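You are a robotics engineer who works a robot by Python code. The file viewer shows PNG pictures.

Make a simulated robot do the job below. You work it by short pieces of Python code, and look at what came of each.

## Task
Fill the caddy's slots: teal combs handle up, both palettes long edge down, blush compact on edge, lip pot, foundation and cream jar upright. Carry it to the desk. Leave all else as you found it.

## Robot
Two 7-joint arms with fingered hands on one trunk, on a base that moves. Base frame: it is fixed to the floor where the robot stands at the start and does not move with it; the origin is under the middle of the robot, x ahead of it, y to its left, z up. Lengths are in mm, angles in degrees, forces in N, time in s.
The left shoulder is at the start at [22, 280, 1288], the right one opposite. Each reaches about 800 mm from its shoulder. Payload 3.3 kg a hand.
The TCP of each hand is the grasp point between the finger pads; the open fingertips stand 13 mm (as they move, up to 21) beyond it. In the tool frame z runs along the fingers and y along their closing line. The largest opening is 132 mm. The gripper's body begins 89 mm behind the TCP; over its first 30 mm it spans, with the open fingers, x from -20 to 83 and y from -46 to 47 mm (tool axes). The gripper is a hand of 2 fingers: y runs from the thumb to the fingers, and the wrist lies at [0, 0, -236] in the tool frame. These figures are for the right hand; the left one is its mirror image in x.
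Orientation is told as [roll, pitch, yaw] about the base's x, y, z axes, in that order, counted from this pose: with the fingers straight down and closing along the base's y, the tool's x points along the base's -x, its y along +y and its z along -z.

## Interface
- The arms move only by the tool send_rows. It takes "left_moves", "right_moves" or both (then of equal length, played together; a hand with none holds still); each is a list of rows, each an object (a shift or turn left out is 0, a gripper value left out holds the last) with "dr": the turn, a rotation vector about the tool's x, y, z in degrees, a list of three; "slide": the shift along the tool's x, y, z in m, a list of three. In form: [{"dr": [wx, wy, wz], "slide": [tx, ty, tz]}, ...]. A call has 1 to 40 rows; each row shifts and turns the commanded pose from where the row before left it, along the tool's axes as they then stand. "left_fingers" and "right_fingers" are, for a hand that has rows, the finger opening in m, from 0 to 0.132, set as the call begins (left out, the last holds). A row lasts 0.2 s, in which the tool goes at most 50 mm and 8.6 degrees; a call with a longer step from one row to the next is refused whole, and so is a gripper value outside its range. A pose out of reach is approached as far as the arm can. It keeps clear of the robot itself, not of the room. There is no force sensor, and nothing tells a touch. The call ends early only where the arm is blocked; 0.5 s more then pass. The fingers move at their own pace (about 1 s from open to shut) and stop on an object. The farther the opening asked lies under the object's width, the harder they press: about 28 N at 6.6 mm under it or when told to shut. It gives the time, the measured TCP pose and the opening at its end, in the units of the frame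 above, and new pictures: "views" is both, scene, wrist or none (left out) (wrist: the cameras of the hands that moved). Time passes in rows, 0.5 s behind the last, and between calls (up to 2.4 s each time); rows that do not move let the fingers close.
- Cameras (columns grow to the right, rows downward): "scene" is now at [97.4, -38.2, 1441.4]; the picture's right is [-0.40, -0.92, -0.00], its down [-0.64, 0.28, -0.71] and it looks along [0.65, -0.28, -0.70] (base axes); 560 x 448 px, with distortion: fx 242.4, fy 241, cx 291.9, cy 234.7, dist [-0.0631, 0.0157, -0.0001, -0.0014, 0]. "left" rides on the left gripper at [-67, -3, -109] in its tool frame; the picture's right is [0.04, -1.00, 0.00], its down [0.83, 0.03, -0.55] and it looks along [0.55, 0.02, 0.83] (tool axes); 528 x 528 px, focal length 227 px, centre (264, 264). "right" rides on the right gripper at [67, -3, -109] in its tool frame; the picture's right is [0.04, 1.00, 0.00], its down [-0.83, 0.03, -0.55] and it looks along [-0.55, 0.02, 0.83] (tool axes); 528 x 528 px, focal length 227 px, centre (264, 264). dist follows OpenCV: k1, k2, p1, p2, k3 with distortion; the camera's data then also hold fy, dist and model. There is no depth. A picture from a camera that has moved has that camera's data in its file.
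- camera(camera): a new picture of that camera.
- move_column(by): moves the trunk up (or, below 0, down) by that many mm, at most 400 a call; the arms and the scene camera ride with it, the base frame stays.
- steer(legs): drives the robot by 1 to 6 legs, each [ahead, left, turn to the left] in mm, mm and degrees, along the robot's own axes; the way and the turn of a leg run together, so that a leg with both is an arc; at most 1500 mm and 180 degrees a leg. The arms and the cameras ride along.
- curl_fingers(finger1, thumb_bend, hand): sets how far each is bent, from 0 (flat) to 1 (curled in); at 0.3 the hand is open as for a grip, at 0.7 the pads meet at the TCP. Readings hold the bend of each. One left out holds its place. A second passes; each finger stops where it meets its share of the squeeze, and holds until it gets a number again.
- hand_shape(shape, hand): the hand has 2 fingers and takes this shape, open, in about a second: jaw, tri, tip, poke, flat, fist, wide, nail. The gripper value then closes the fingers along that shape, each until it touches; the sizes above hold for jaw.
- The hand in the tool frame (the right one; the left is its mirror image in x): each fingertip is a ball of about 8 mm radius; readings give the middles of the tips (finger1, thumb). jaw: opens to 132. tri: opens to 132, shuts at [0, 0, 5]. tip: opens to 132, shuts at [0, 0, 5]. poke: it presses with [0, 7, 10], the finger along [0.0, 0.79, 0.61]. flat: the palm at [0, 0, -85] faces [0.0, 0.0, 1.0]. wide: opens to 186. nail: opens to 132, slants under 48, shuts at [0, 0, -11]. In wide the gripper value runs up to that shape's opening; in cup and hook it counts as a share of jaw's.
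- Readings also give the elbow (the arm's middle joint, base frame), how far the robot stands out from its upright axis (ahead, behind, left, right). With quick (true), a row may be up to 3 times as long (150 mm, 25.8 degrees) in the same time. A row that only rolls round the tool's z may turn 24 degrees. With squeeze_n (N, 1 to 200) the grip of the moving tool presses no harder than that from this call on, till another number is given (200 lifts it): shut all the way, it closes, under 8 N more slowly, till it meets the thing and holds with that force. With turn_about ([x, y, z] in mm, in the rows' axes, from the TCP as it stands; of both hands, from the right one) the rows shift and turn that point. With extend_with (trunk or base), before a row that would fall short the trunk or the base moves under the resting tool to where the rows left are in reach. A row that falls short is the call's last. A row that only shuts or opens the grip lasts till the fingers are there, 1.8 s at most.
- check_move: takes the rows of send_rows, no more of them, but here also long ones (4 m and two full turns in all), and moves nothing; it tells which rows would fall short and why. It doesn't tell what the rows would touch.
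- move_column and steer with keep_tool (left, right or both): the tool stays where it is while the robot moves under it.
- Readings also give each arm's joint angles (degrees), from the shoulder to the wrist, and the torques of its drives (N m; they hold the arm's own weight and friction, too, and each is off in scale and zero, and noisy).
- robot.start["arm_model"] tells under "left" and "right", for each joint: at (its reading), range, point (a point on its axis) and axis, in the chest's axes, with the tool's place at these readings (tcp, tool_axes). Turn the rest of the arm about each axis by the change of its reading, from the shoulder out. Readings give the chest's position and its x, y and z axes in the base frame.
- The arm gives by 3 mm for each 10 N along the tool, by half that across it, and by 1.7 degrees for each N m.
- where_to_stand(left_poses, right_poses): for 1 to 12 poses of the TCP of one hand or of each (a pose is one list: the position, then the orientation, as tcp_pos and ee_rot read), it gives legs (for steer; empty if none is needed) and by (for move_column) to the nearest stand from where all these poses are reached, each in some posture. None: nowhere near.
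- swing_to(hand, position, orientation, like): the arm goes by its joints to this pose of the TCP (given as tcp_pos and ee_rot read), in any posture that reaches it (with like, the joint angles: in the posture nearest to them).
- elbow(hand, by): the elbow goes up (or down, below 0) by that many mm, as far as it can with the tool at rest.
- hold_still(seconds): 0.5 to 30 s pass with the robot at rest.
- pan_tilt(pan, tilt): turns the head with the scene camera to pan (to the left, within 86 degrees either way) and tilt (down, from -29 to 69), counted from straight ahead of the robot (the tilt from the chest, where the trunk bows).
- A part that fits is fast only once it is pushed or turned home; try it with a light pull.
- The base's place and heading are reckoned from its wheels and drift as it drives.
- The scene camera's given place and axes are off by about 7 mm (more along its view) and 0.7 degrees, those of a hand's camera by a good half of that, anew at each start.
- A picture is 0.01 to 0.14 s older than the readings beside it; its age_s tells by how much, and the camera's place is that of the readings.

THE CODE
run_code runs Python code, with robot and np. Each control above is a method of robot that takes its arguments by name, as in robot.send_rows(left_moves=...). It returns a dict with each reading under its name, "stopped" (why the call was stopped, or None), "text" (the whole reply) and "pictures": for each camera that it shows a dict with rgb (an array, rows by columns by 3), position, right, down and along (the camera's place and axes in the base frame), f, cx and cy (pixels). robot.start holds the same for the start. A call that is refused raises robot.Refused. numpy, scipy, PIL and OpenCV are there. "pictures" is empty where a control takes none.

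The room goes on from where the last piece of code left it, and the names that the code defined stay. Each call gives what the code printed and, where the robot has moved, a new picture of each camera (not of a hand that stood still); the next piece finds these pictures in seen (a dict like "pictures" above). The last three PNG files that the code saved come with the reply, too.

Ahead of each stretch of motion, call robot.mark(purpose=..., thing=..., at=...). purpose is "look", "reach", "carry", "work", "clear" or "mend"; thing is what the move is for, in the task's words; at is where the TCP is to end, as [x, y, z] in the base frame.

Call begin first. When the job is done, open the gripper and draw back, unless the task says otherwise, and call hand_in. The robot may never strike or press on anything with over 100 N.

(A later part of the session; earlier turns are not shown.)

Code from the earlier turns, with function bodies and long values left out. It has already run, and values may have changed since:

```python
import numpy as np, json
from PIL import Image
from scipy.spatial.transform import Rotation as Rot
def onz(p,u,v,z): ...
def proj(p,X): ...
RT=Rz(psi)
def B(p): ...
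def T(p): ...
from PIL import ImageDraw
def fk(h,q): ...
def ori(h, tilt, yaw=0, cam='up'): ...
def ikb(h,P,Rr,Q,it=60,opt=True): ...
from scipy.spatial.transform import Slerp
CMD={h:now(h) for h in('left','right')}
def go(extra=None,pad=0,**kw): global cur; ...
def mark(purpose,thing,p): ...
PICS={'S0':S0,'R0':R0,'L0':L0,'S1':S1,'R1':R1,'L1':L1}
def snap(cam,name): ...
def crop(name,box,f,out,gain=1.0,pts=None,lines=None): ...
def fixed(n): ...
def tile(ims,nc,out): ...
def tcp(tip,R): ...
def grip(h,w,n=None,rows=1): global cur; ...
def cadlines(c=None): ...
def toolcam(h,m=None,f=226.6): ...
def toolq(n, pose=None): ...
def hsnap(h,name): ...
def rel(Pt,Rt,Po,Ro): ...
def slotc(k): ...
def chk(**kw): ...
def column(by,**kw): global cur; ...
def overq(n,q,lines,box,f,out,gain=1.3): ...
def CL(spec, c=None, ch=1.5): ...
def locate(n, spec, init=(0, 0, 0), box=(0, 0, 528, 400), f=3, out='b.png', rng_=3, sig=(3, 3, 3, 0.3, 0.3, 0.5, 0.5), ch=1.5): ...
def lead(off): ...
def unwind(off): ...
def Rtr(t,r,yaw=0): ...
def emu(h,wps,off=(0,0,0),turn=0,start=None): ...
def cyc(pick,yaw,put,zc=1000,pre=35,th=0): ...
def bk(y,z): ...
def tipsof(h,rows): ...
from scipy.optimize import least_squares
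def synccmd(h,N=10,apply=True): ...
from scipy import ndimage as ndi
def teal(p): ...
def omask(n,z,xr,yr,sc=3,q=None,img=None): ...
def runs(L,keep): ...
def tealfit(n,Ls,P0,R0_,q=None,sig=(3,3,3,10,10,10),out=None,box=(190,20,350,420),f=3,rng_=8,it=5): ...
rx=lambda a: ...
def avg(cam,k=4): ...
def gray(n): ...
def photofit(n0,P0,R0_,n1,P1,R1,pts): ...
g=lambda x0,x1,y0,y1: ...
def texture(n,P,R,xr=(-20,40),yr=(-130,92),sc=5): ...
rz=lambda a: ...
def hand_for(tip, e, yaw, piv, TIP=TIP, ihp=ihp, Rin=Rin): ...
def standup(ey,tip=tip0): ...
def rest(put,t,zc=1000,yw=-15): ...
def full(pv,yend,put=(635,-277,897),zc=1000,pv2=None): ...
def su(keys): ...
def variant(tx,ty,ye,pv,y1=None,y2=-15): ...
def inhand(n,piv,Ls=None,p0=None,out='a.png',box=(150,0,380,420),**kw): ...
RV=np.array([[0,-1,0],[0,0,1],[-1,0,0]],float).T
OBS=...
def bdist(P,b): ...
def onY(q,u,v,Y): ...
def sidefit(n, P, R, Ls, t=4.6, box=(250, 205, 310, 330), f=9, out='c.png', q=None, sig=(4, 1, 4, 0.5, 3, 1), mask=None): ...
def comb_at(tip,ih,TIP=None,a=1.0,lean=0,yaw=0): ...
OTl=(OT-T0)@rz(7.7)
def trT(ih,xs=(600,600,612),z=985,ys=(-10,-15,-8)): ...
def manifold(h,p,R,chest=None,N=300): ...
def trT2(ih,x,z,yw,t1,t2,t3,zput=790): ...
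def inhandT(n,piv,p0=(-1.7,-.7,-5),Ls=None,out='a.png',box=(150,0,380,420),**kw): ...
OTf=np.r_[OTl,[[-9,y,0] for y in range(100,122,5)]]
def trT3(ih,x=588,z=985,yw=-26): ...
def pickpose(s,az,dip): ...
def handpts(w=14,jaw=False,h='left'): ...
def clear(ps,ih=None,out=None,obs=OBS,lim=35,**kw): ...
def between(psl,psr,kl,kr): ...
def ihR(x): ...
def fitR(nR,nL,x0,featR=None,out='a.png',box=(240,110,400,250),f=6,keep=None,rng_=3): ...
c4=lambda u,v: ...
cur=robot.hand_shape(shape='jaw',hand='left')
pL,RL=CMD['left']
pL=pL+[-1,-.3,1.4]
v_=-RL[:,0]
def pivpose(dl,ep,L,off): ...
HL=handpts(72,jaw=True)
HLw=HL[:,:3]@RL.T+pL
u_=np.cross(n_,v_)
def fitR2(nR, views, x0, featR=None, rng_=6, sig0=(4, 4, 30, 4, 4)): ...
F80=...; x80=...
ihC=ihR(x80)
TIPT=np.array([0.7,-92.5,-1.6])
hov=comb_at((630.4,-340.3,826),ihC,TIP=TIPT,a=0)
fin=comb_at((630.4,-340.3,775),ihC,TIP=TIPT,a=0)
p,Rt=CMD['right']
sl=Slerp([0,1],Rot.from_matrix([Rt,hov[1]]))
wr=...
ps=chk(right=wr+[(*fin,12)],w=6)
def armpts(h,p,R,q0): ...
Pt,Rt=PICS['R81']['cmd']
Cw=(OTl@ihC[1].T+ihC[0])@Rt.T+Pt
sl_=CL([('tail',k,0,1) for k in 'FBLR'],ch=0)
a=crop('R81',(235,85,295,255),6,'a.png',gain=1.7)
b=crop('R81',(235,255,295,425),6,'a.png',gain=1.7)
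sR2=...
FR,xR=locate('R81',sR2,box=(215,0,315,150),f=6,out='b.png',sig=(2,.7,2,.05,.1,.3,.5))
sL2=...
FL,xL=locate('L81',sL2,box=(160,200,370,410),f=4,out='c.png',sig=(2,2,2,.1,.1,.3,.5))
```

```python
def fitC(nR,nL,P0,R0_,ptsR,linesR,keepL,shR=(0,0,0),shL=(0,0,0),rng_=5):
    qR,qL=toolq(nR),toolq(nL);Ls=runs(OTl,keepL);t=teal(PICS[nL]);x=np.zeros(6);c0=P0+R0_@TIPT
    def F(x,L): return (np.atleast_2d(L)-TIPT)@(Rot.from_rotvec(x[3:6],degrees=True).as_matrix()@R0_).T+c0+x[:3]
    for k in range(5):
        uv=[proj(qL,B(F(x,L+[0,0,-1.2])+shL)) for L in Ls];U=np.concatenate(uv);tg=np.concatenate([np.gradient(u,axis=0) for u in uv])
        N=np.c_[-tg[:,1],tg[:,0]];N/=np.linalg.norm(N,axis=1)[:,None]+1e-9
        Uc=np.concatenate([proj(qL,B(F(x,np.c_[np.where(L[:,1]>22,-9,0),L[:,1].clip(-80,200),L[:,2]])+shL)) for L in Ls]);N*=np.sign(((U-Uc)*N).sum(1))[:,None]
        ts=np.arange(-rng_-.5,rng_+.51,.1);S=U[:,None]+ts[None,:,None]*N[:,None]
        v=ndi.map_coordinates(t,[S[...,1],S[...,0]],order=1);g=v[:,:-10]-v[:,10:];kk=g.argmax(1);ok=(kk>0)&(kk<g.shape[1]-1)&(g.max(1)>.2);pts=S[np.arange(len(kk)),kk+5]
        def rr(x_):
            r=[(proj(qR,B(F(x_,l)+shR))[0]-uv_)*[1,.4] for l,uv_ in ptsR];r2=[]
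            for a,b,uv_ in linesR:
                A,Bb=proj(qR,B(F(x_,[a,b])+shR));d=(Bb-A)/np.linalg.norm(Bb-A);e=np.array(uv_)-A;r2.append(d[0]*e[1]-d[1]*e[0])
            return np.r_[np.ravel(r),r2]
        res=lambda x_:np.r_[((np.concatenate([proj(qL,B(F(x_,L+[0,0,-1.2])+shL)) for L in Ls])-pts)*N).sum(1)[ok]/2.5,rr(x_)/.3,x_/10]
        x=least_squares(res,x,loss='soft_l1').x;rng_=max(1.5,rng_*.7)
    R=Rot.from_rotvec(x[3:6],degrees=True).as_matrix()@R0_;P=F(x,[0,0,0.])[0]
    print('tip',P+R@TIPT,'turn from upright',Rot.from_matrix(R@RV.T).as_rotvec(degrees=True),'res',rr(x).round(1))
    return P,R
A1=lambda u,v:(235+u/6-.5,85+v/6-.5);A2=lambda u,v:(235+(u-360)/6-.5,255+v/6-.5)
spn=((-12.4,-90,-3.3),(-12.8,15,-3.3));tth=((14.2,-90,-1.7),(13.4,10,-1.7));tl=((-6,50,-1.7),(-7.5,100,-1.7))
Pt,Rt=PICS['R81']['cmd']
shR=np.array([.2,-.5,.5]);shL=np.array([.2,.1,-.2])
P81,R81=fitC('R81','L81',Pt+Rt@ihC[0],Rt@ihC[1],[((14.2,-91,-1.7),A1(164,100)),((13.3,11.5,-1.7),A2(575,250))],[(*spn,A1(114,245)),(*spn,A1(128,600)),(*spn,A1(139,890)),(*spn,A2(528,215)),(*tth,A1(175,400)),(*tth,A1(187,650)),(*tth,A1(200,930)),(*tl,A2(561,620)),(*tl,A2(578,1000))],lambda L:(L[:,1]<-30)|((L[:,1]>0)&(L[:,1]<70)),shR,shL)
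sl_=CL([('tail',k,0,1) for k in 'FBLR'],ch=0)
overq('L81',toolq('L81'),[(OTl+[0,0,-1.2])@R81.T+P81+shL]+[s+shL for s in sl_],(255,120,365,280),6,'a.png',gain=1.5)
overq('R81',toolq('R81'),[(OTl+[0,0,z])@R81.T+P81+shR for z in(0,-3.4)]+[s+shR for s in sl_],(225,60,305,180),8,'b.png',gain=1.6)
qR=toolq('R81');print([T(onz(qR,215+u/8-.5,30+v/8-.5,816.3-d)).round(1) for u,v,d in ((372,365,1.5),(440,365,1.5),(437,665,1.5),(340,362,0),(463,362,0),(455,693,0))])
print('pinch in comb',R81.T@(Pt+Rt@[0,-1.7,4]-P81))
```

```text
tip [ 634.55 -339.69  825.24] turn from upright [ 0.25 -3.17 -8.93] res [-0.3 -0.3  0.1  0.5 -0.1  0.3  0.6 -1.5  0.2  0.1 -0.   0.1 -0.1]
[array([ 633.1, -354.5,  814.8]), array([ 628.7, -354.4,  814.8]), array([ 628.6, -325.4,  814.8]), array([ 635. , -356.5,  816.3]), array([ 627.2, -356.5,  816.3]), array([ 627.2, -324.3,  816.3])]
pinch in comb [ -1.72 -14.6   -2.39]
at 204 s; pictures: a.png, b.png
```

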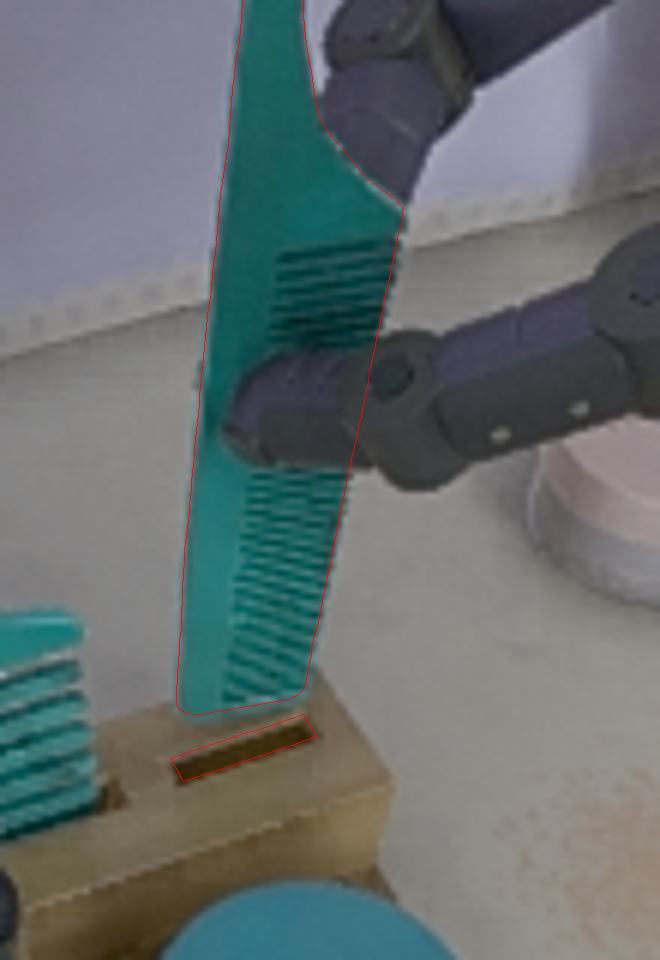

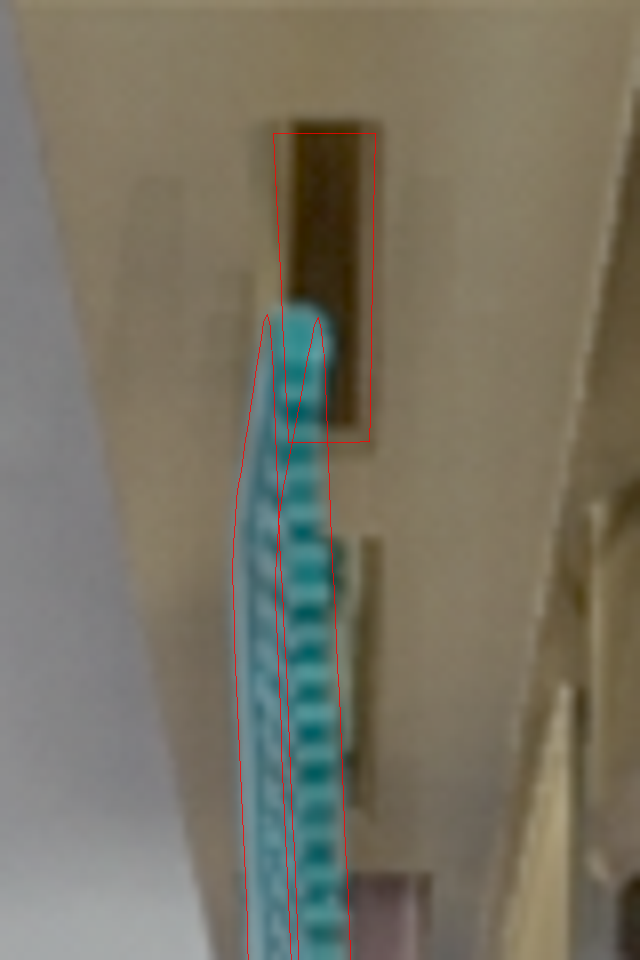

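```python
ihC=rel(Pt,Rt,P81+[-.25,0,0],R81)
hov=comb_at((630.7,-340.0,818.5),ihC,TIP=TIPT,a=0,yaw=.2);fin=comb_at((630.7,-340.0,775),ihC,TIP=TIPT,a=0,yaw=.2);print(hov[0],hov[1][:,2],fin[0])
ps=chk(right=[(*hov,6),(*fin,10)],w=4);clear(ps['right'],ihC,OTf,w=6,jaw=True,h='right',lim=30);print(armpts('right',*fin,cur['right_joint angles']))
```

```text
[ 630.62 -341.01  898.74] [-0.14  0.82 -0.55] [ 630.62 -341.01  855.24]
8 rows: ['right hand would fall short: row 4, 6, 7 (row 4: the arm is stretched; short by 5.0 mm and 0.0 degrees; the last pose is in reach with the trunk moved by -200.0 mm; with extend_with the robot looks for a place from which the rows are in reach)']
{('comb', 'rear'): (0.0, 3), ('hand', 'rear'): (27.2, 7), ('comb', 'front'): (18.1, 7), ('comb', 'wide'): (26.5, 0), ('hand', 'wide'): (28.2, 2), ('comb', 'widehead'): (14.5, 0), ('hand', 'widehead'): (16.2, 5), ('comb', 'table'): (18.6, 7)}
(array([  71.,   -7., -122.,   12.,  -12.,   69.,  -24.]), [array([ 400., -582., 1109.]), array([ 583., -546., 1035.]), array([ 639., -533.,  994.])])
at 204 s; pictures: scene
```

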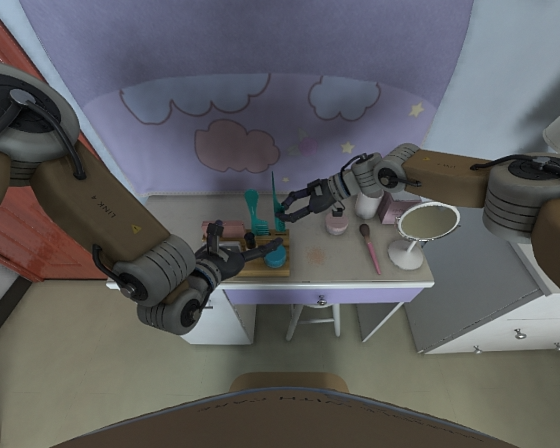

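```python
Rfull=hov[1];Rnow=CMD['right'][1];slk=Slerp([0,1],Rot.from_matrix([Rnow,Rfull]))
tipT=ihC[0]+ihC[1]@TIPT;pinT=np.array([0,-1.7,4.])
def entry(k,z,dx=0,dy=0): R=slk(k).as_matrix();return np.array([630.7+dx,-340+dy,z])-R@tipT,R
def deep(k,z): R=slk(k).as_matrix();return np.array([630.7,-340+(Rfull@(pinT-tipT))[1],z+78])-R@pinT,R
for k in (1,.85,.7,.55):
    print(k,emu('right',[entry(k,818.5),entry(k,810),deep(k*.7,798),deep(.2,776)]),armpts('right',*entry(k,810),cur['right_joint angles'])[0])
```

```text
1 2:the arm is stretched 10.0/1.0 [  75.   -7. -122.   12.  -11.   71.  -21.]
0.85 2:the arm is stretched 9.0/0.0 [  74.   -7. -125.   12.   -0.   69.  -11.]
0.7 ok [  75.   -6. -120.   14.  -10.   67.  -20.]
0.55 ok [  77.   -0. -116.   27.  -16.   58.  -24.]
at 204 s; pictures: scene
```

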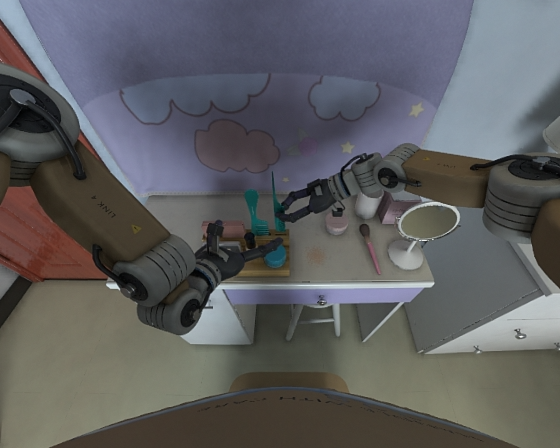

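```python
go(right=[(*entry(.66,818.5),5)],w=3,pad=1)
hsnap('right','R82');hsnap('left','L82');print(cur['right_fingertips'])
Pt,Rt=PICS['R82']['cmd'];Cw=lambda z:((OTl+[0,0,z])@ihC[1].T+ihC[0])@Rt.T+Pt
a=overq('L82',toolq('L82'),[Cw(-1.2)]+sl_,(270,205,330,265),10,'a.png',gain=1.5);b=crop('L82',(270,205,330,265),10,'a.png',gain=1.5);tile([a,b],2,'a.png')
a=overq('R82',toolq('R82'),[Cw(0),Cw(-3.4)]+sl_,(235,70,295,150),10,'b.png',gain=1.6);b=crop('R82',(235,70,295,150),10,'b.png',gain=1.6);tile([a,b],2,'b.png')
```

```text
t 206.3 stopped None chest [ 122.2  -361.97 1219.2 ]
right p [ 629.11 -340.21  898.3 ] err [ 0.06  0.88 -0.42] rot err [ 0.13  0.24 -0.15] w 0.2 q [  79.    0. -115.   29.  -18.   58.  -25.] elbow [ 417. -621. 1145.]
R82 tool [ 628.65 -340.87  897.91] err [-0.4   0.22 -0.81] [ 0.14  0.34 -0.19] tips [[-0.1, 2.8, 4.2], [1.1, -6.2, 3.8]]
L82 tool [ 544.17 -269.47  931.02] err [-0.83  0.53  1.02] [ 0.09 -0.1   0.05] tips [[-0.4, 73.3, 5.0], [-0.5, -74.0, 4.8]]
[[-0.1, 2.8, 4.2], [1.1, -6.2, 3.8]]
at 206 s; pictures: scene, right, a.png, b.png
```

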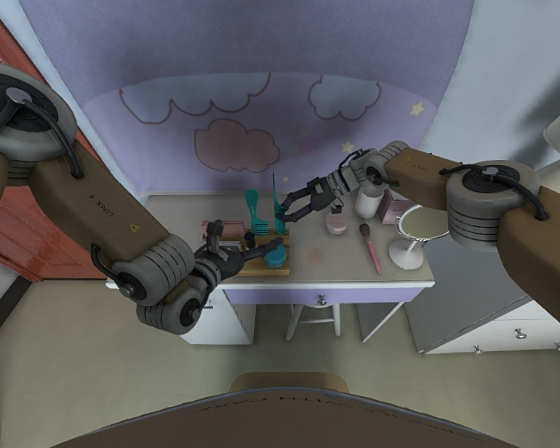

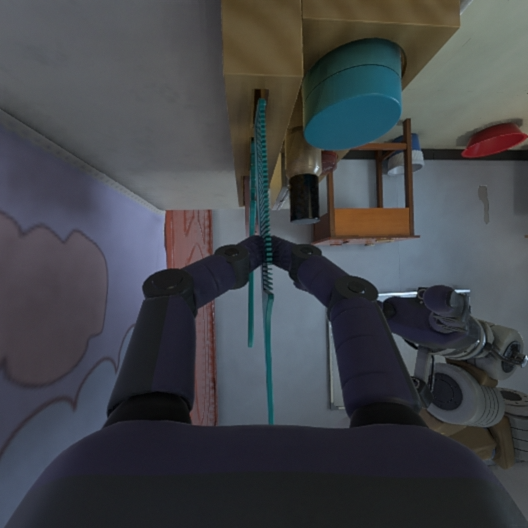

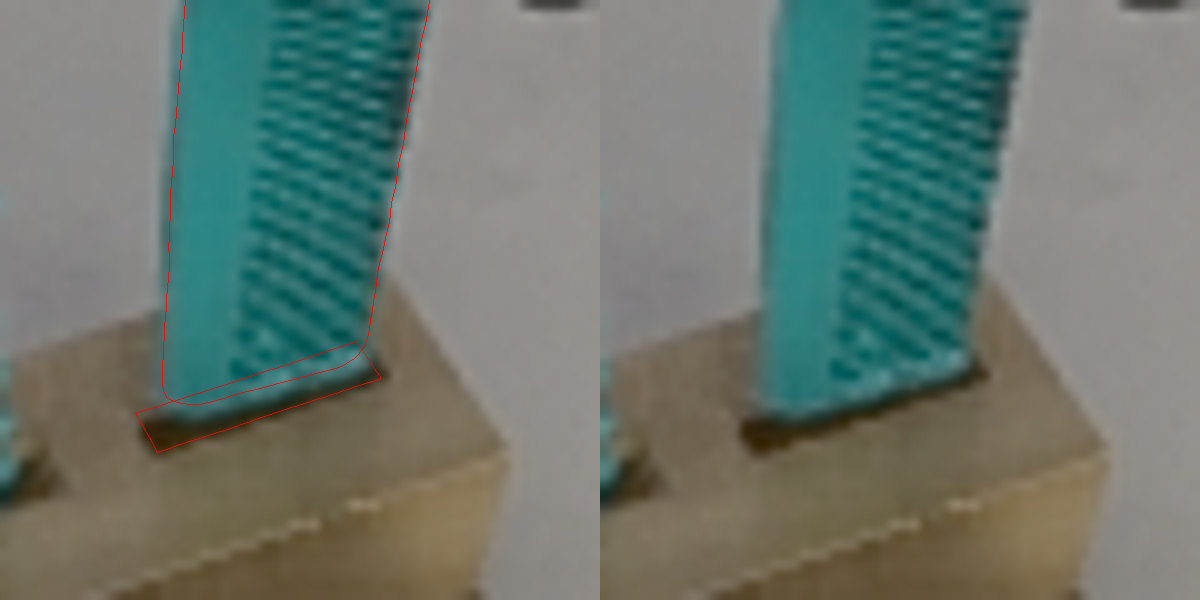

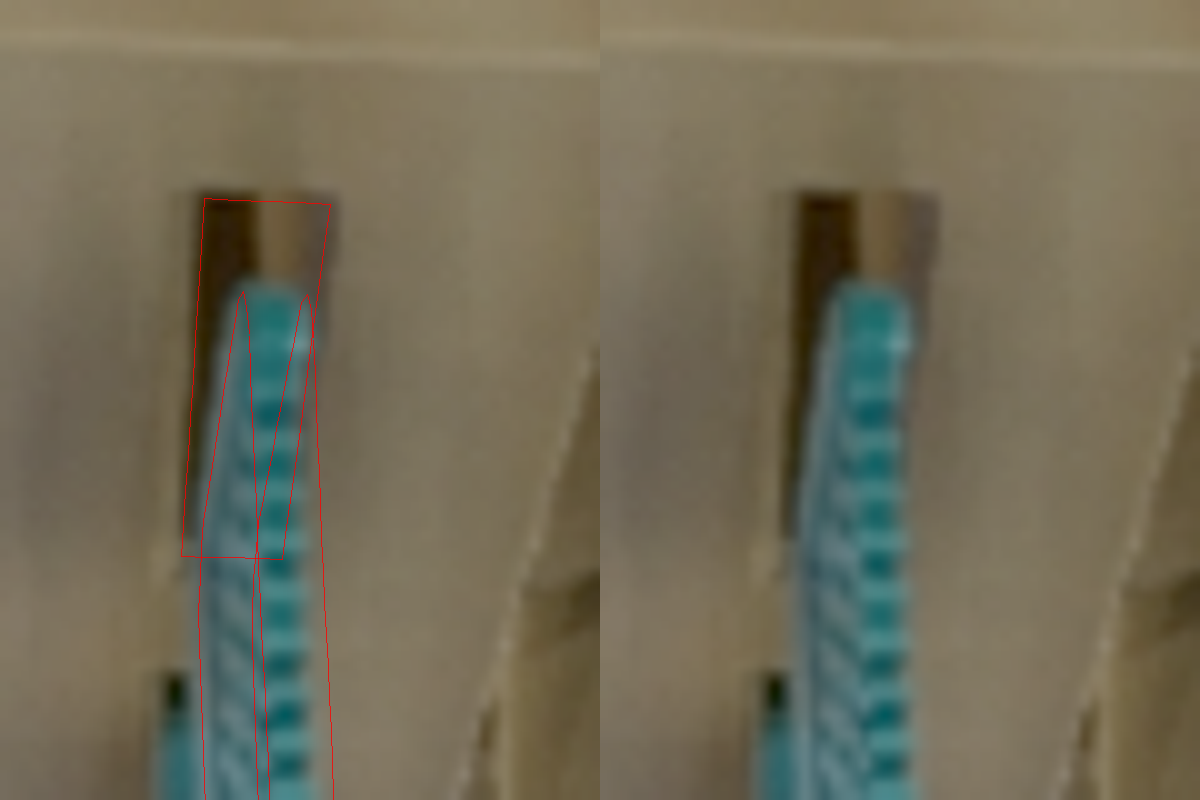

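```python
w=[(*entry(.66,816,dx=.4),3),(*entry(.62,811,dx=.5),4),(*entry(.52,805,dx=.8),5)]
chk(right=w,w=3)
go(right=w,w=3)
hsnap('right','R83');hsnap('left','L83');print(cur['right_fingertips'])
Pt,Rt=PICS['R83']['cmd']
overq('L83',toolq('L83'),[Cw(-1.2)]+sl_,(255,140,365,280),6,'a.png',gain=1.5)
a=overq('R83',toolq('R83'),[Cw(0),Cw(-3.4)]+sl_,(235,90,295,190),9,'b.png',gain=1.6);b=crop('R83',(235,90,295,190),9,'b.png',gain=1.6);tile([a,b],2,'b.png')
```

```text
5 rows: ok
t 207.6 stopped None chest [ 122.26 -361.84 1219.2 ]
right p [ 627.75 -340.85  884.7 ] err [-1.46  0.25 -0.51] rot err [0.18 0.24 0.16] w 0.2 q [  77.   -0. -115.   28.  -17.   57.  -25.] elbow [ 414. -616. 1139.]
R83 tool [ 629.28 -340.59  884.95] err [ 0.08  0.51 -0.25] [0.09 0.18 0.08] tips [[-0.1, 2.8, 4.2], [1.1, -6.2, 3.8]]
L83 tool [ 544.13 -269.39  931.02] err [-0.87  0.61  1.02] [ 0.09 -0.1   0.06] tips [[-0.4, 73.3, 5.0], [-0.5, -74.0, 4.8]]
[[-0.1, 2.8, 4.2], [1.1, -6.2, 3.8]]
at 208 s; pictures: scene, right, a.png, b.png
```

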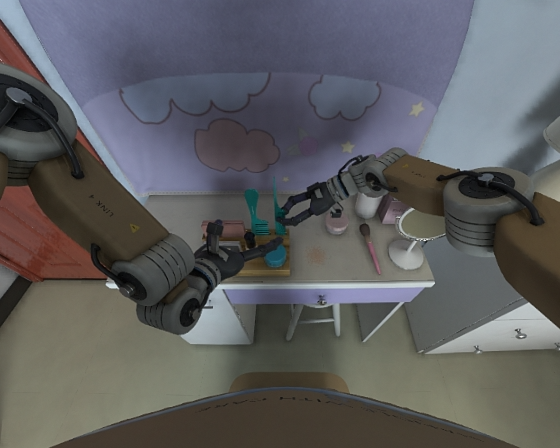

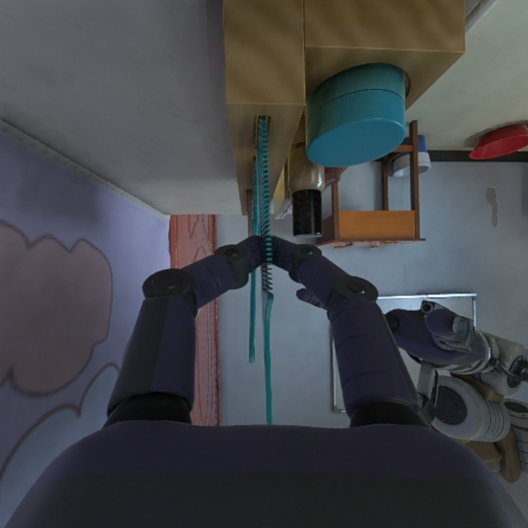

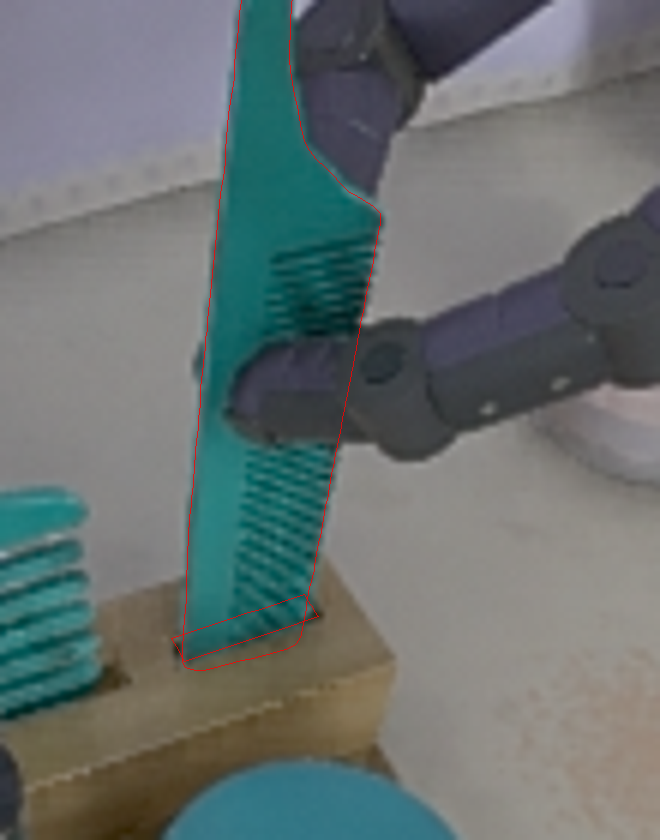

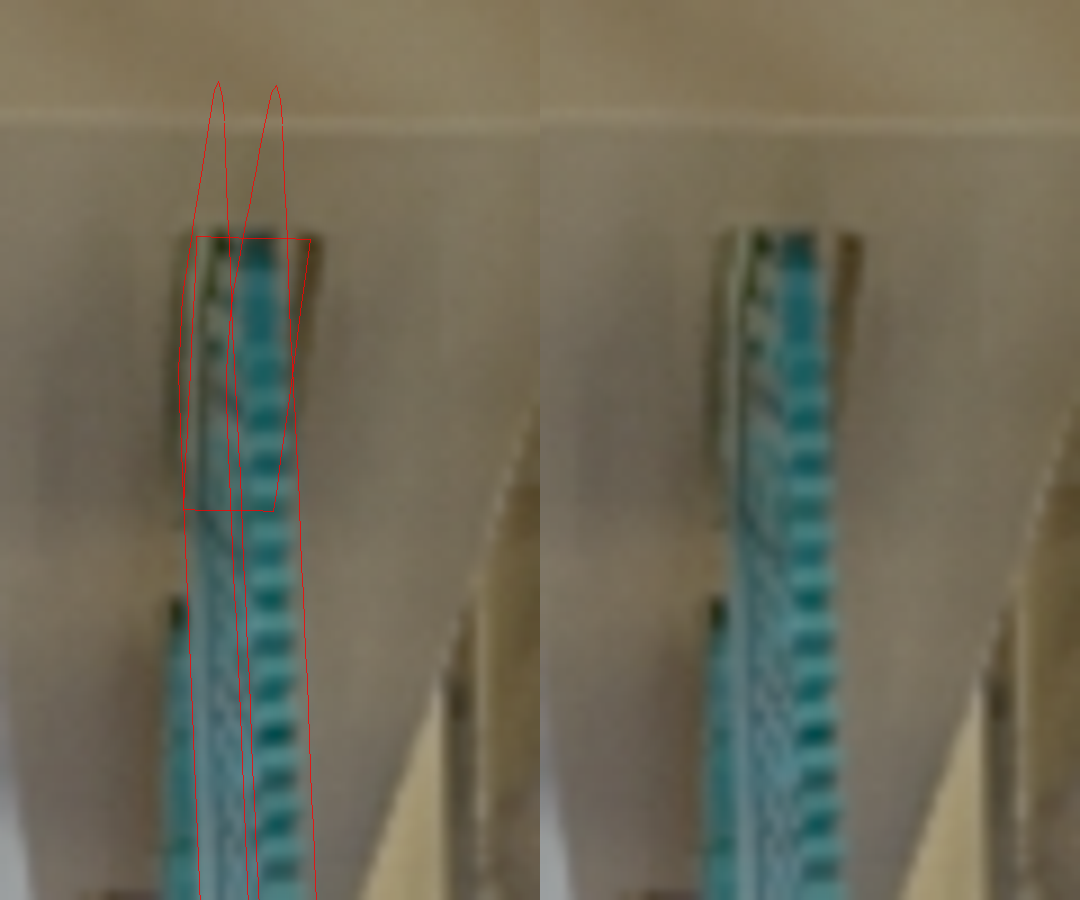

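```python
w=[(*entry(.45,792,dx=1.0),7),(*entry(.33,774,dx=1.6),8)]
for p,R in w: print(p+R@pinT)
chk(right=w,w=3)
go(right=w,w=3)
hsnap('right','R84');hsnap('left','L84');print(cur['right_fingertips'])
Pt,Rt=PICS['R84']['cmd']
a=overq('L84',toolq('L84'),[Cw(-1.2)]+sl_,(255,140,365,280),5,'a.png',gain=1.5)
mark('clear','teal tail comb',CMD['right'][0]+[-10,-45,20])
grip('right',0.03,rows=1)
hsnap('right','R85');hsnap('left','L85')
b=overq('L85',toolq('L85'),[Cw(-1.2)]+sl_,(255,140,365,280),5,'a.png',gain=1.5);tile([a,b],2,'a.png')
```

```text
Traceback (most recent call last):
  File "code158", line 3, in <module>
    for p,R in w: print(p+R@pinT)
        ^^^
ValueError: too many values to unpack (expected 2)
at 208 s; pictures: none, as the robot has not moved
```

```python
for p,R,_ in w: print(p+R@pinT)
chk(right=w,w=3)
go(right=w,w=3)
hsnap('right','R84');hsnap('left','L84');print(cur['right_fingertips'])
Pt,Rt=PICS['R84']['cmd']
a=overq('L84',toolq('L84'),[Cw(-1.2)]+sl_,(255,140,365,280),5,'a.png',gain=1.5)
mark('clear','teal tail comb',CMD['right'][0]+[-10,-45,20])
grip('right',0.03,rows=1)
hsnap('right','R85');hsnap('left','L85')
b=overq('L85',toolq('L85'),[Cw(-1.2)]+sl_,(255,140,365,280),5,'a.png',gain=1.5);tile([a,b],2,'a.png')
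```

```text
[ 630.57 -337.72  869.89]
[ 630.7  -337.74  851.88]
6 rows: ok
t 209.5 stopped None chest [ 122.48 -361.32 1217.  ]
right p [ 629.65 -342.14  853.2 ] err [ 0.52 -1.06 -0.98] rot err [0.2  0.16 0.1 ] w 0.2 q [  72.   -4. -119.   18.   -9.   60.  -21.] elbow [ 405. -597. 1108.]
R84 tool [ 630.56 -340.24  851.67] err [ 1.43  0.84 -2.51] [-0.05  0.15  0.21] tips [[-0.1, 2.8, 4.2], [1.1, -6.2, 3.8]]
L84 tool [ 544.2  -269.54  931.01] err [-0.8   0.46  1.01] [ 0.11 -0.1   0.06] tips [[-0.4, 73.3, 5.0], [-0.5, -74.0, 4.8]]
[[-0.1, 2.8, 4.2], [1.1, -6.2, 3.8]]
t 210.6 stopped None chest [ 122.5 -361.1 1217. ]
right p [ 630.06 -342.09  853.3 ] err [ 0.93 -1.01 -0.88] rot err [0.09 0.06 0.23] w 29.3 q [  72.   -4. -119.   17.   -9.   60.  -21.] elbow [ 405. -597. 1108.]
R85 tool [ 631.12 -340.28  851.8 ] err [ 1.99  0.8  -2.37] [-0.08  0.04  0.17] tips [[0.9, 22.3, 4.8], [0.7, -23.2, 5.5]]
L85 tool [ 544.12 -269.39  931.02] err [-0.88  0.61  1.02] [ 0.09 -0.1   0.05] tips [[-0.4, 73.3, 5.0], [-0.5, -74.0, 4.8]]
at 211 s; pictures: scene, right, a.png
```

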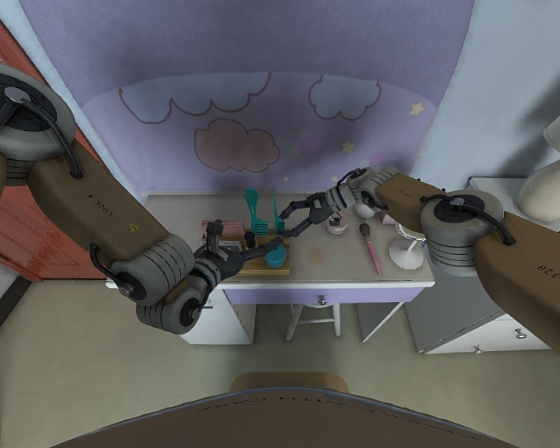

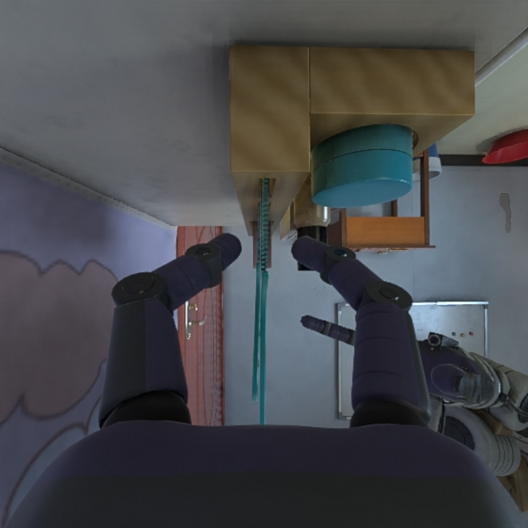

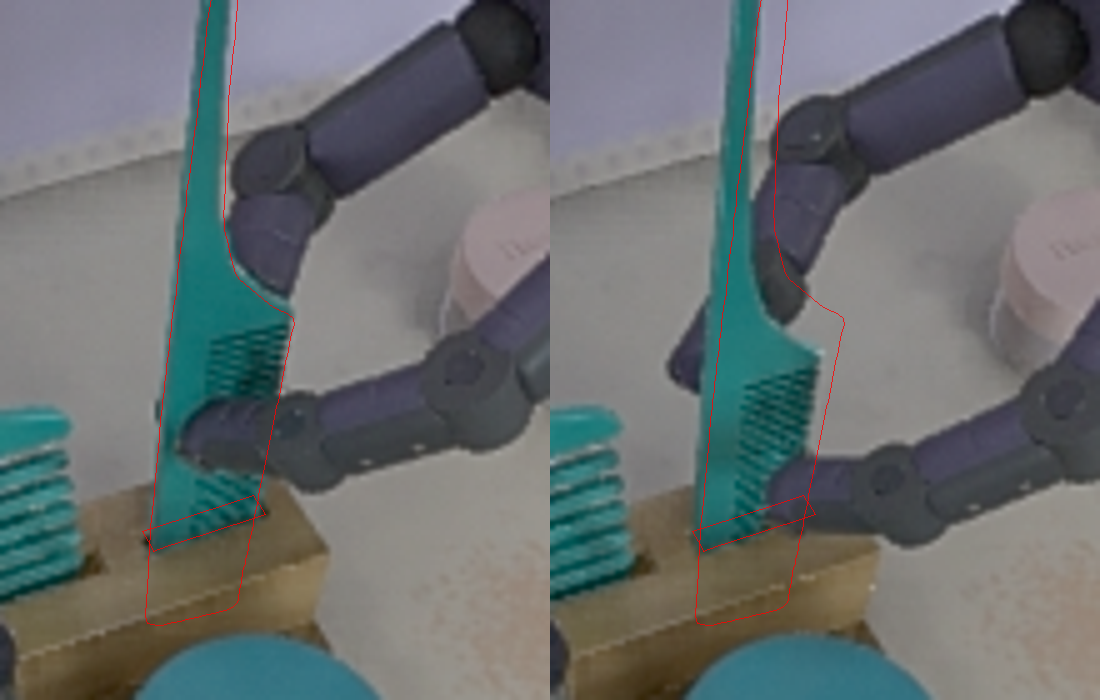

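```python
c=toolcam('left');rgb=PICS['L85']['rgb']
def toolortho(c,rgb,x,sc=6):
    Z,Y=np.meshgrid(np.arange(20,-70,-1/sc),np.arange(95,-95,-1/sc),indexing='ij')
    uv=proj(c,np.c_[np.full(Z.size,x),Y.ravel(),Z.ravel()]);a=255*(rgb/255.)**(1/1.7)
    im=Image.fromarray(np.dstack([ndi.map_coordinates(a[...,k],[uv[:,1],uv[:,0]],order=1).reshape(Z.shape) for k in range(3)]).astype(np.uint8));d=ImageDraw.Draw(im,'RGBA')
    for y in range(-90,91,10): d.line([((95-y)*sc,0),((95-y)*sc,im.height)],fill=(0,255,255,50));d.text(((95-y)*sc-8,2),str(y),fill=(255,255,0))
    for z in range(-60,20,10): d.line([(0,(20-z)*sc),(im.width,(20-z)*sc)],fill=(0,255,255,50));d.text((2,(20-z)*sc-5),str(z),fill=(255,255,0))
    for y in (-59.25,59.25): d.line([((95-y)*sc,0),((95-y)*sc,im.height)],fill=(255,0,0,160))
    return im
tile([toolortho(c,rgb,0),toolortho(c,rgb,-9)],1,'a.png')
crop('L85',(270,120,430,280),7,'b.png',gain=1.7)
```

```text
at 211 s; pictures: a.png, b.png
```

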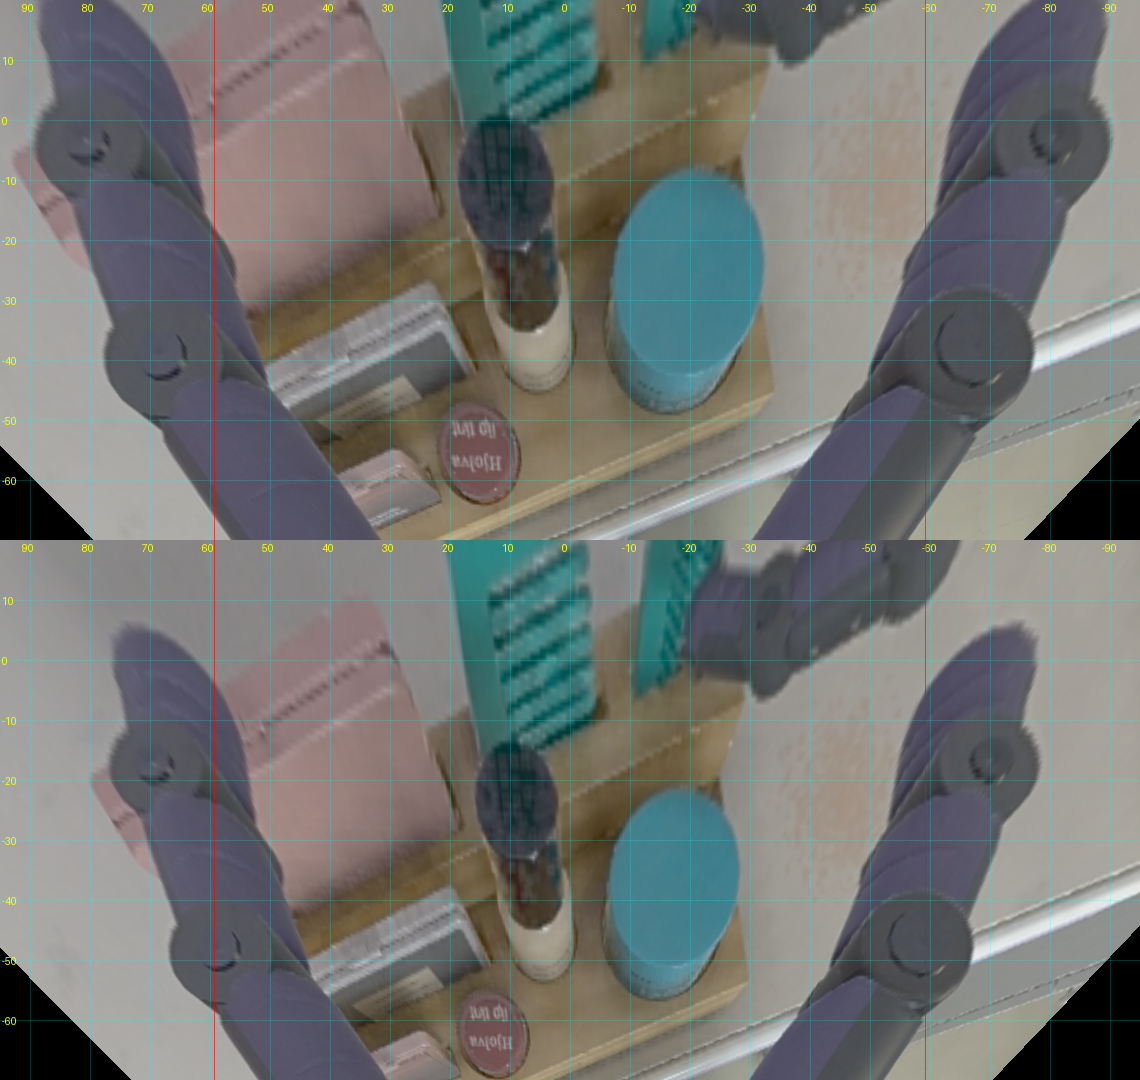

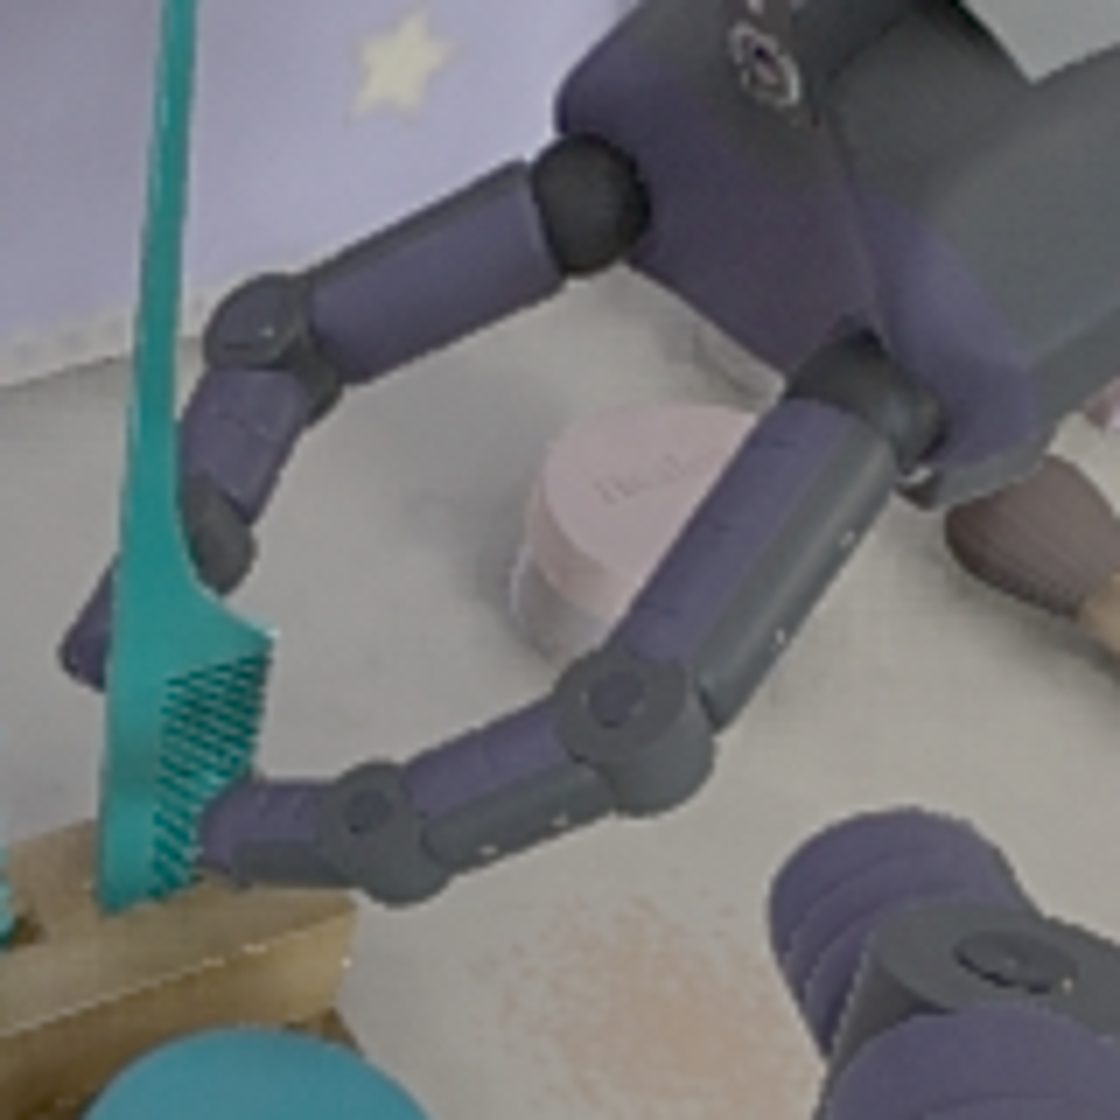

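```python
OBS['tail']=((627,-355,800),(634,-326,980))
CX=588.6;YL,YR=-121.9,-364.8
Rcr=ori('right',45,90,'down');Rcl=ori('left',45,-90,'up');Rcl2=ori('left',45,-90,'down')
gL=tcp((CX-.4,YL-12,769),Rcl);gR=tcp((CX+.5,YR+12,769),Rcr);print(gL,gR)
up=np.array([0,0,90.])
wl=[(np.array([565,-175,935.]),ori('left',56,-55,'up')),(gL+[0,26,22]+up,Rcl)]
p,Rt=CMD['right'];wr=[(p+[-4,-36,14],Rt,25),(gR+[0,-26,22]+up,Rcr)]
ps=chk(left=wl,right=wr);clear(ps['left'],w=74,jaw=True);clear(ps['right'][1:],w=74,jaw=True,h='right');between(ps['left'],ps['right'],dict(w=74,jaw=True),dict(w=74,jaw=True,h='right'))
for dz in (0,90):
  for h,w0,g,R in (('left',wl,gL,Rcl),('left',wl[:1],gL,Rcl2),('right',wr,gR,Rcr)):
    print(dz,h,emu(h,[x[:2] for x in w0]+[(g+[0,0,dz],R),(g+[0,0,dz+70],R),(g+[-110,0,dz+100],R),(g+[-160,0,dz+100],R),(g+[-40,0,dz-30],R)]))
```

```text
[ 588.2  -130.36  772.54] [ 589.1  -356.34  772.54]
11 rows: ['left hand would fall short: row 2, 3, 4, 5, 6, 7, 8, 9, 10, 11 (row 2: joint 3 at its end (1 is at the shoulder); short by 16.0 mm and 6.0 degrees; another posture of the arm reaches the last pose; with extend_with the robot looks for a place from which the rows are in reach)', 'left fingertips at the last pose, as now bent (base frame): [[577.0, -342.0, 881.0], [439.0, -288.0, 881.0]]']
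{('hand', 'pal'): (27.6, 10)}
{('hand', 'jar'): (33.7, 0), ('hand', 'mirror'): (21.6, 4), ('hand', 'tail'): (28.6, 9)}
hand to hand [np.float64(51.0), np.float64(67.0), np.float64(88.0), np.float64(111.0), np.float64(138.0), np.float64(160.0), np.float64(177.0), np.float64(196.0), np.float64(218.0), np.float64(241.0), np.float64(253.0)]
0 left 1,2,3,4,5,6,7:joint 3 84.0/32.0
0 left 1,2,3,4,5,6:joint 3 84.0/32.0
0 right ok
90 left 1,2,3,4,5,6,7:joint 3 84.0/32.0
90 left 1,2,3,4,5,6:joint 3 84.0/32.0
90 right ok
at 211 s; pictures: scene
```

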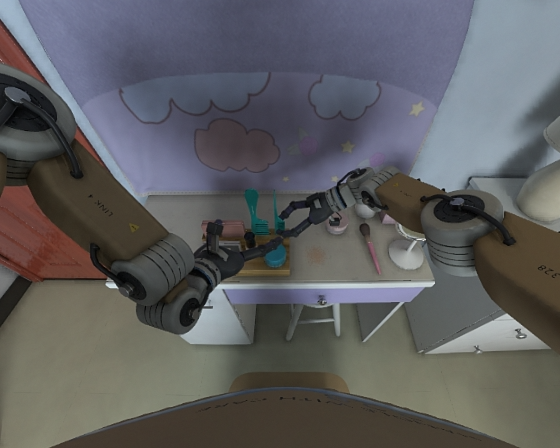

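```python
gL2=tcp((CX-.4,YL-12,769),Rcl2);p,R0_=CMD['left']
print(np.degrees(Rot.from_matrix(R0_.T@Rcl2).magnitude()),np.degrees(Rot.from_matrix(R0_.T@Rcl).magnitude()))
endp=gL2+[0,26,22]+up
sl=Slerp([0,1],Rot.from_matrix([R0_,Rcl2]))
cands={'slerp':[(np.array([565,-170,935.]),sl(.5).as_matrix()),(endp,Rcl2)],
 'slerp late':[(np.array([560,-240,940.]),sl(.35).as_matrix()),(np.array([570,-150,930.]),sl(.75).as_matrix()),(endp,Rcl2)],
 'via':[(np.array([565,-200,935.]),ori('left',45,-5,'up')),(np.array([575,-130,915.]),ori('left',15,45,'up')),(endp,Rcl2)],
 'up':[(np.array([575,-240,940.]),ori('left',40,-20,'up')),(np.array([580,-160,930.]),ori('left',35,-55,'up')),(gL+[0,26,22]+up,Rcl)]}
for k,w in cands.items():
    R=w[-1][1];g=gL if k=='up' else gL2
    print(k,emu('left',w+[(g+[0,0,90],R),(g+[0,0,160],R),(g+[-110,0,190],R),(g+[-160,0,190],R),(g+[-40,0,60],R)]),emu('left',w+[(g,R),(g+[0,0,70],R),(g+[-160,0,100],R)]))
    ps=chk(left=w);clear(ps['left'],w=74,jaw=True)
```

```text
143.08778901422633 73.221167698022
slerp ok ok
19 rows: ok
{('hand', 'pal'): (27.6, 18), ('hand', 'wide'): (34.0, 8)}
slerp late ok ok
19 rows: ok
{('hand', 'pal'): (27.6, 18), ('hand', 'wide'): (17.2, 9)}
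via 1,2,3,4,5,6,7,8:joint 7 34.0/13.0 1,2,3,4,5,6:joint 7 34.0/13.0
21 rows: ["left hand would fall short: row 3, 4, 6, 7, 8, 9, 10, 11, 12, 13, 14, 15, 16, 17, 18, 19, 20, 21 (row 3: the arm can't take that pose from this posture; short by 18.0 mm and 6.0 degrees; another posture of the arm reaches the last pose; with extend_with the robot looks for a place from which the rows are in reach)"]
{('hand', 'pal'): (26.6, 18), ('hand', 'wide'): (32.4, 7)}
up 3,4,5,6,7,8:joint 3, 7 67.0/34.0 3,4,5,6:joint 3, 7 67.0/34.0
14 rows: ['left hand would fall short: row 10, 11, 12, 13, 14 (row 10: joint 3, 7 at its end (1 is at the shoulder); short by 14.0 mm and 7.0 degrees; another posture of the arm reaches the last pose; with extend_with the robot looks for a place from which the rows are in reach)']
{('hand', 'pal'): (27.6, 13)}
at 211 s; pictures: scene
```

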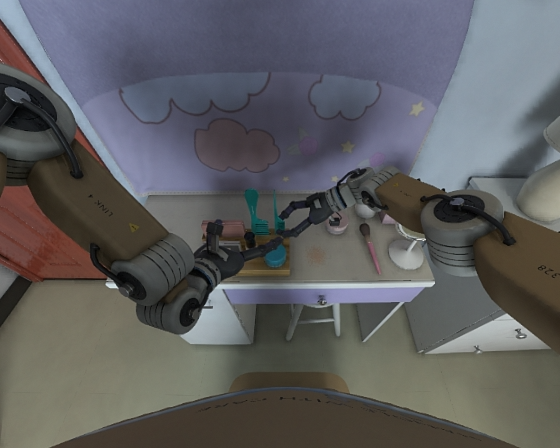

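```python
gL,Rcl=gL2,Rcl2
wl=[(np.array([560,-165,935.]),sl(.5).as_matrix()),(endp,Rcl)]
p,Rt=CMD['right'];sr=Slerp([0,1],Rot.from_matrix([Rt,Rcr]))
wr=[(p+[-8,-30,22],sr(.6).as_matrix(),25),(gR+[0,-26,22]+up,Rcr)]
ps=chk(left=wl,right=wr);clear(ps['left'],w=74,jaw=True);clear(ps['right'][2:],w=74,jaw=True,h='right');between(ps['left'],ps['right'],dict(w=74,jaw=True),dict(w=74,jaw=True,h='right'))
mark('reach','caddy',gR)
go(left=wl,right=wr,extra=dict(right_fingers=0.132))
column(-90)
hsnap('left','L86');hsnap('right','R86');snap('scene','S86')
overq('L86',toolq('L86'),cadlines(),(0,100,528,400),2,'a.png',gain=1.4);overq('R86',toolq('R86'),cadlines(),(0,100,528,400),2,'b.png',gain=1.4)
```

```text
19 rows: ok
{('hand', 'pal'): (27.6, 18)}
{('hand', 'jar'): (33.8, 0), ('hand', 'tail'): (28.6, 16)}
hand to hand [np.float64(47.0), np.float64(57.0), np.float64(67.0), np.float64(79.0), np.float64(93.0), np.float64(107.0), np.float64(123.0), np.float64(138.0), np.float64(154.0), np.float64(168.0), np.float64(179.0), np.float64(191.0), np.float64(196.0), np.float64(203.0), np.float64(212.0), np.float64(222.0), np.float64(234.0), np.float64(246.0), np.float64(253.0)]
t 215.4 stopped None chest [ 123.23 -360.49 1216.9 ]
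left p [ 587.85 -104.19  884.3 ] err [-0.35  0.17 -0.24] rot err [ 0.1  -0.14  0.14] w 132.1 q [ 79.  41. -90.  53. -65.  41. -73.] elbow [ 376.   89. 1168.]
right p [ 590.62 -381.5   885.3 ] err [1.52 0.84 0.76] rot err [ 0.1   0.28 -0.32] w 129.5 q [  82.   18. -102.   67.  -36.   26.  -32.] elbow [ 414. -711. 1170.]
t 217.2 stopped None chest [ 127.26 -360.63 1128.  ]
left p [ 588.02 -103.26  795.3 ] err [-0.18  1.1   0.76] rot err [ 0.1  -0.07  0.17] w 132.1 q [ 82.  43. -93.  59. -61.  41. -68.] elbow [ 374.   97. 1080.]
right p [ 588.84 -380.8   795.  ] err [-0.26  1.54  0.46] rot err [ 0.1   0.21 -0.19] w 129.5 q [ 79.  19. -90.  67. -47.  21. -40.] elbow [ 415. -713. 1062.]
L86 tool [ 585.46 -105.35  796.64] err [-2.74 -0.98  2.1 ] [ 0.04 -0.05  0.  ] tips [[-0.4, 73.3, 5.0], [-0.5, -74.0, 4.8]]
R86 tool [ 589.23 -382.88  794.4 ] err [ 0.13 -0.54 -0.13] [ 0.09  0.21 -0.2 ] tips [[-0.3, 73.8, 5.1], [0.1, -74.3, 3.7]]
at 217 s; pictures: scene, right, left, a.png, b.png
```

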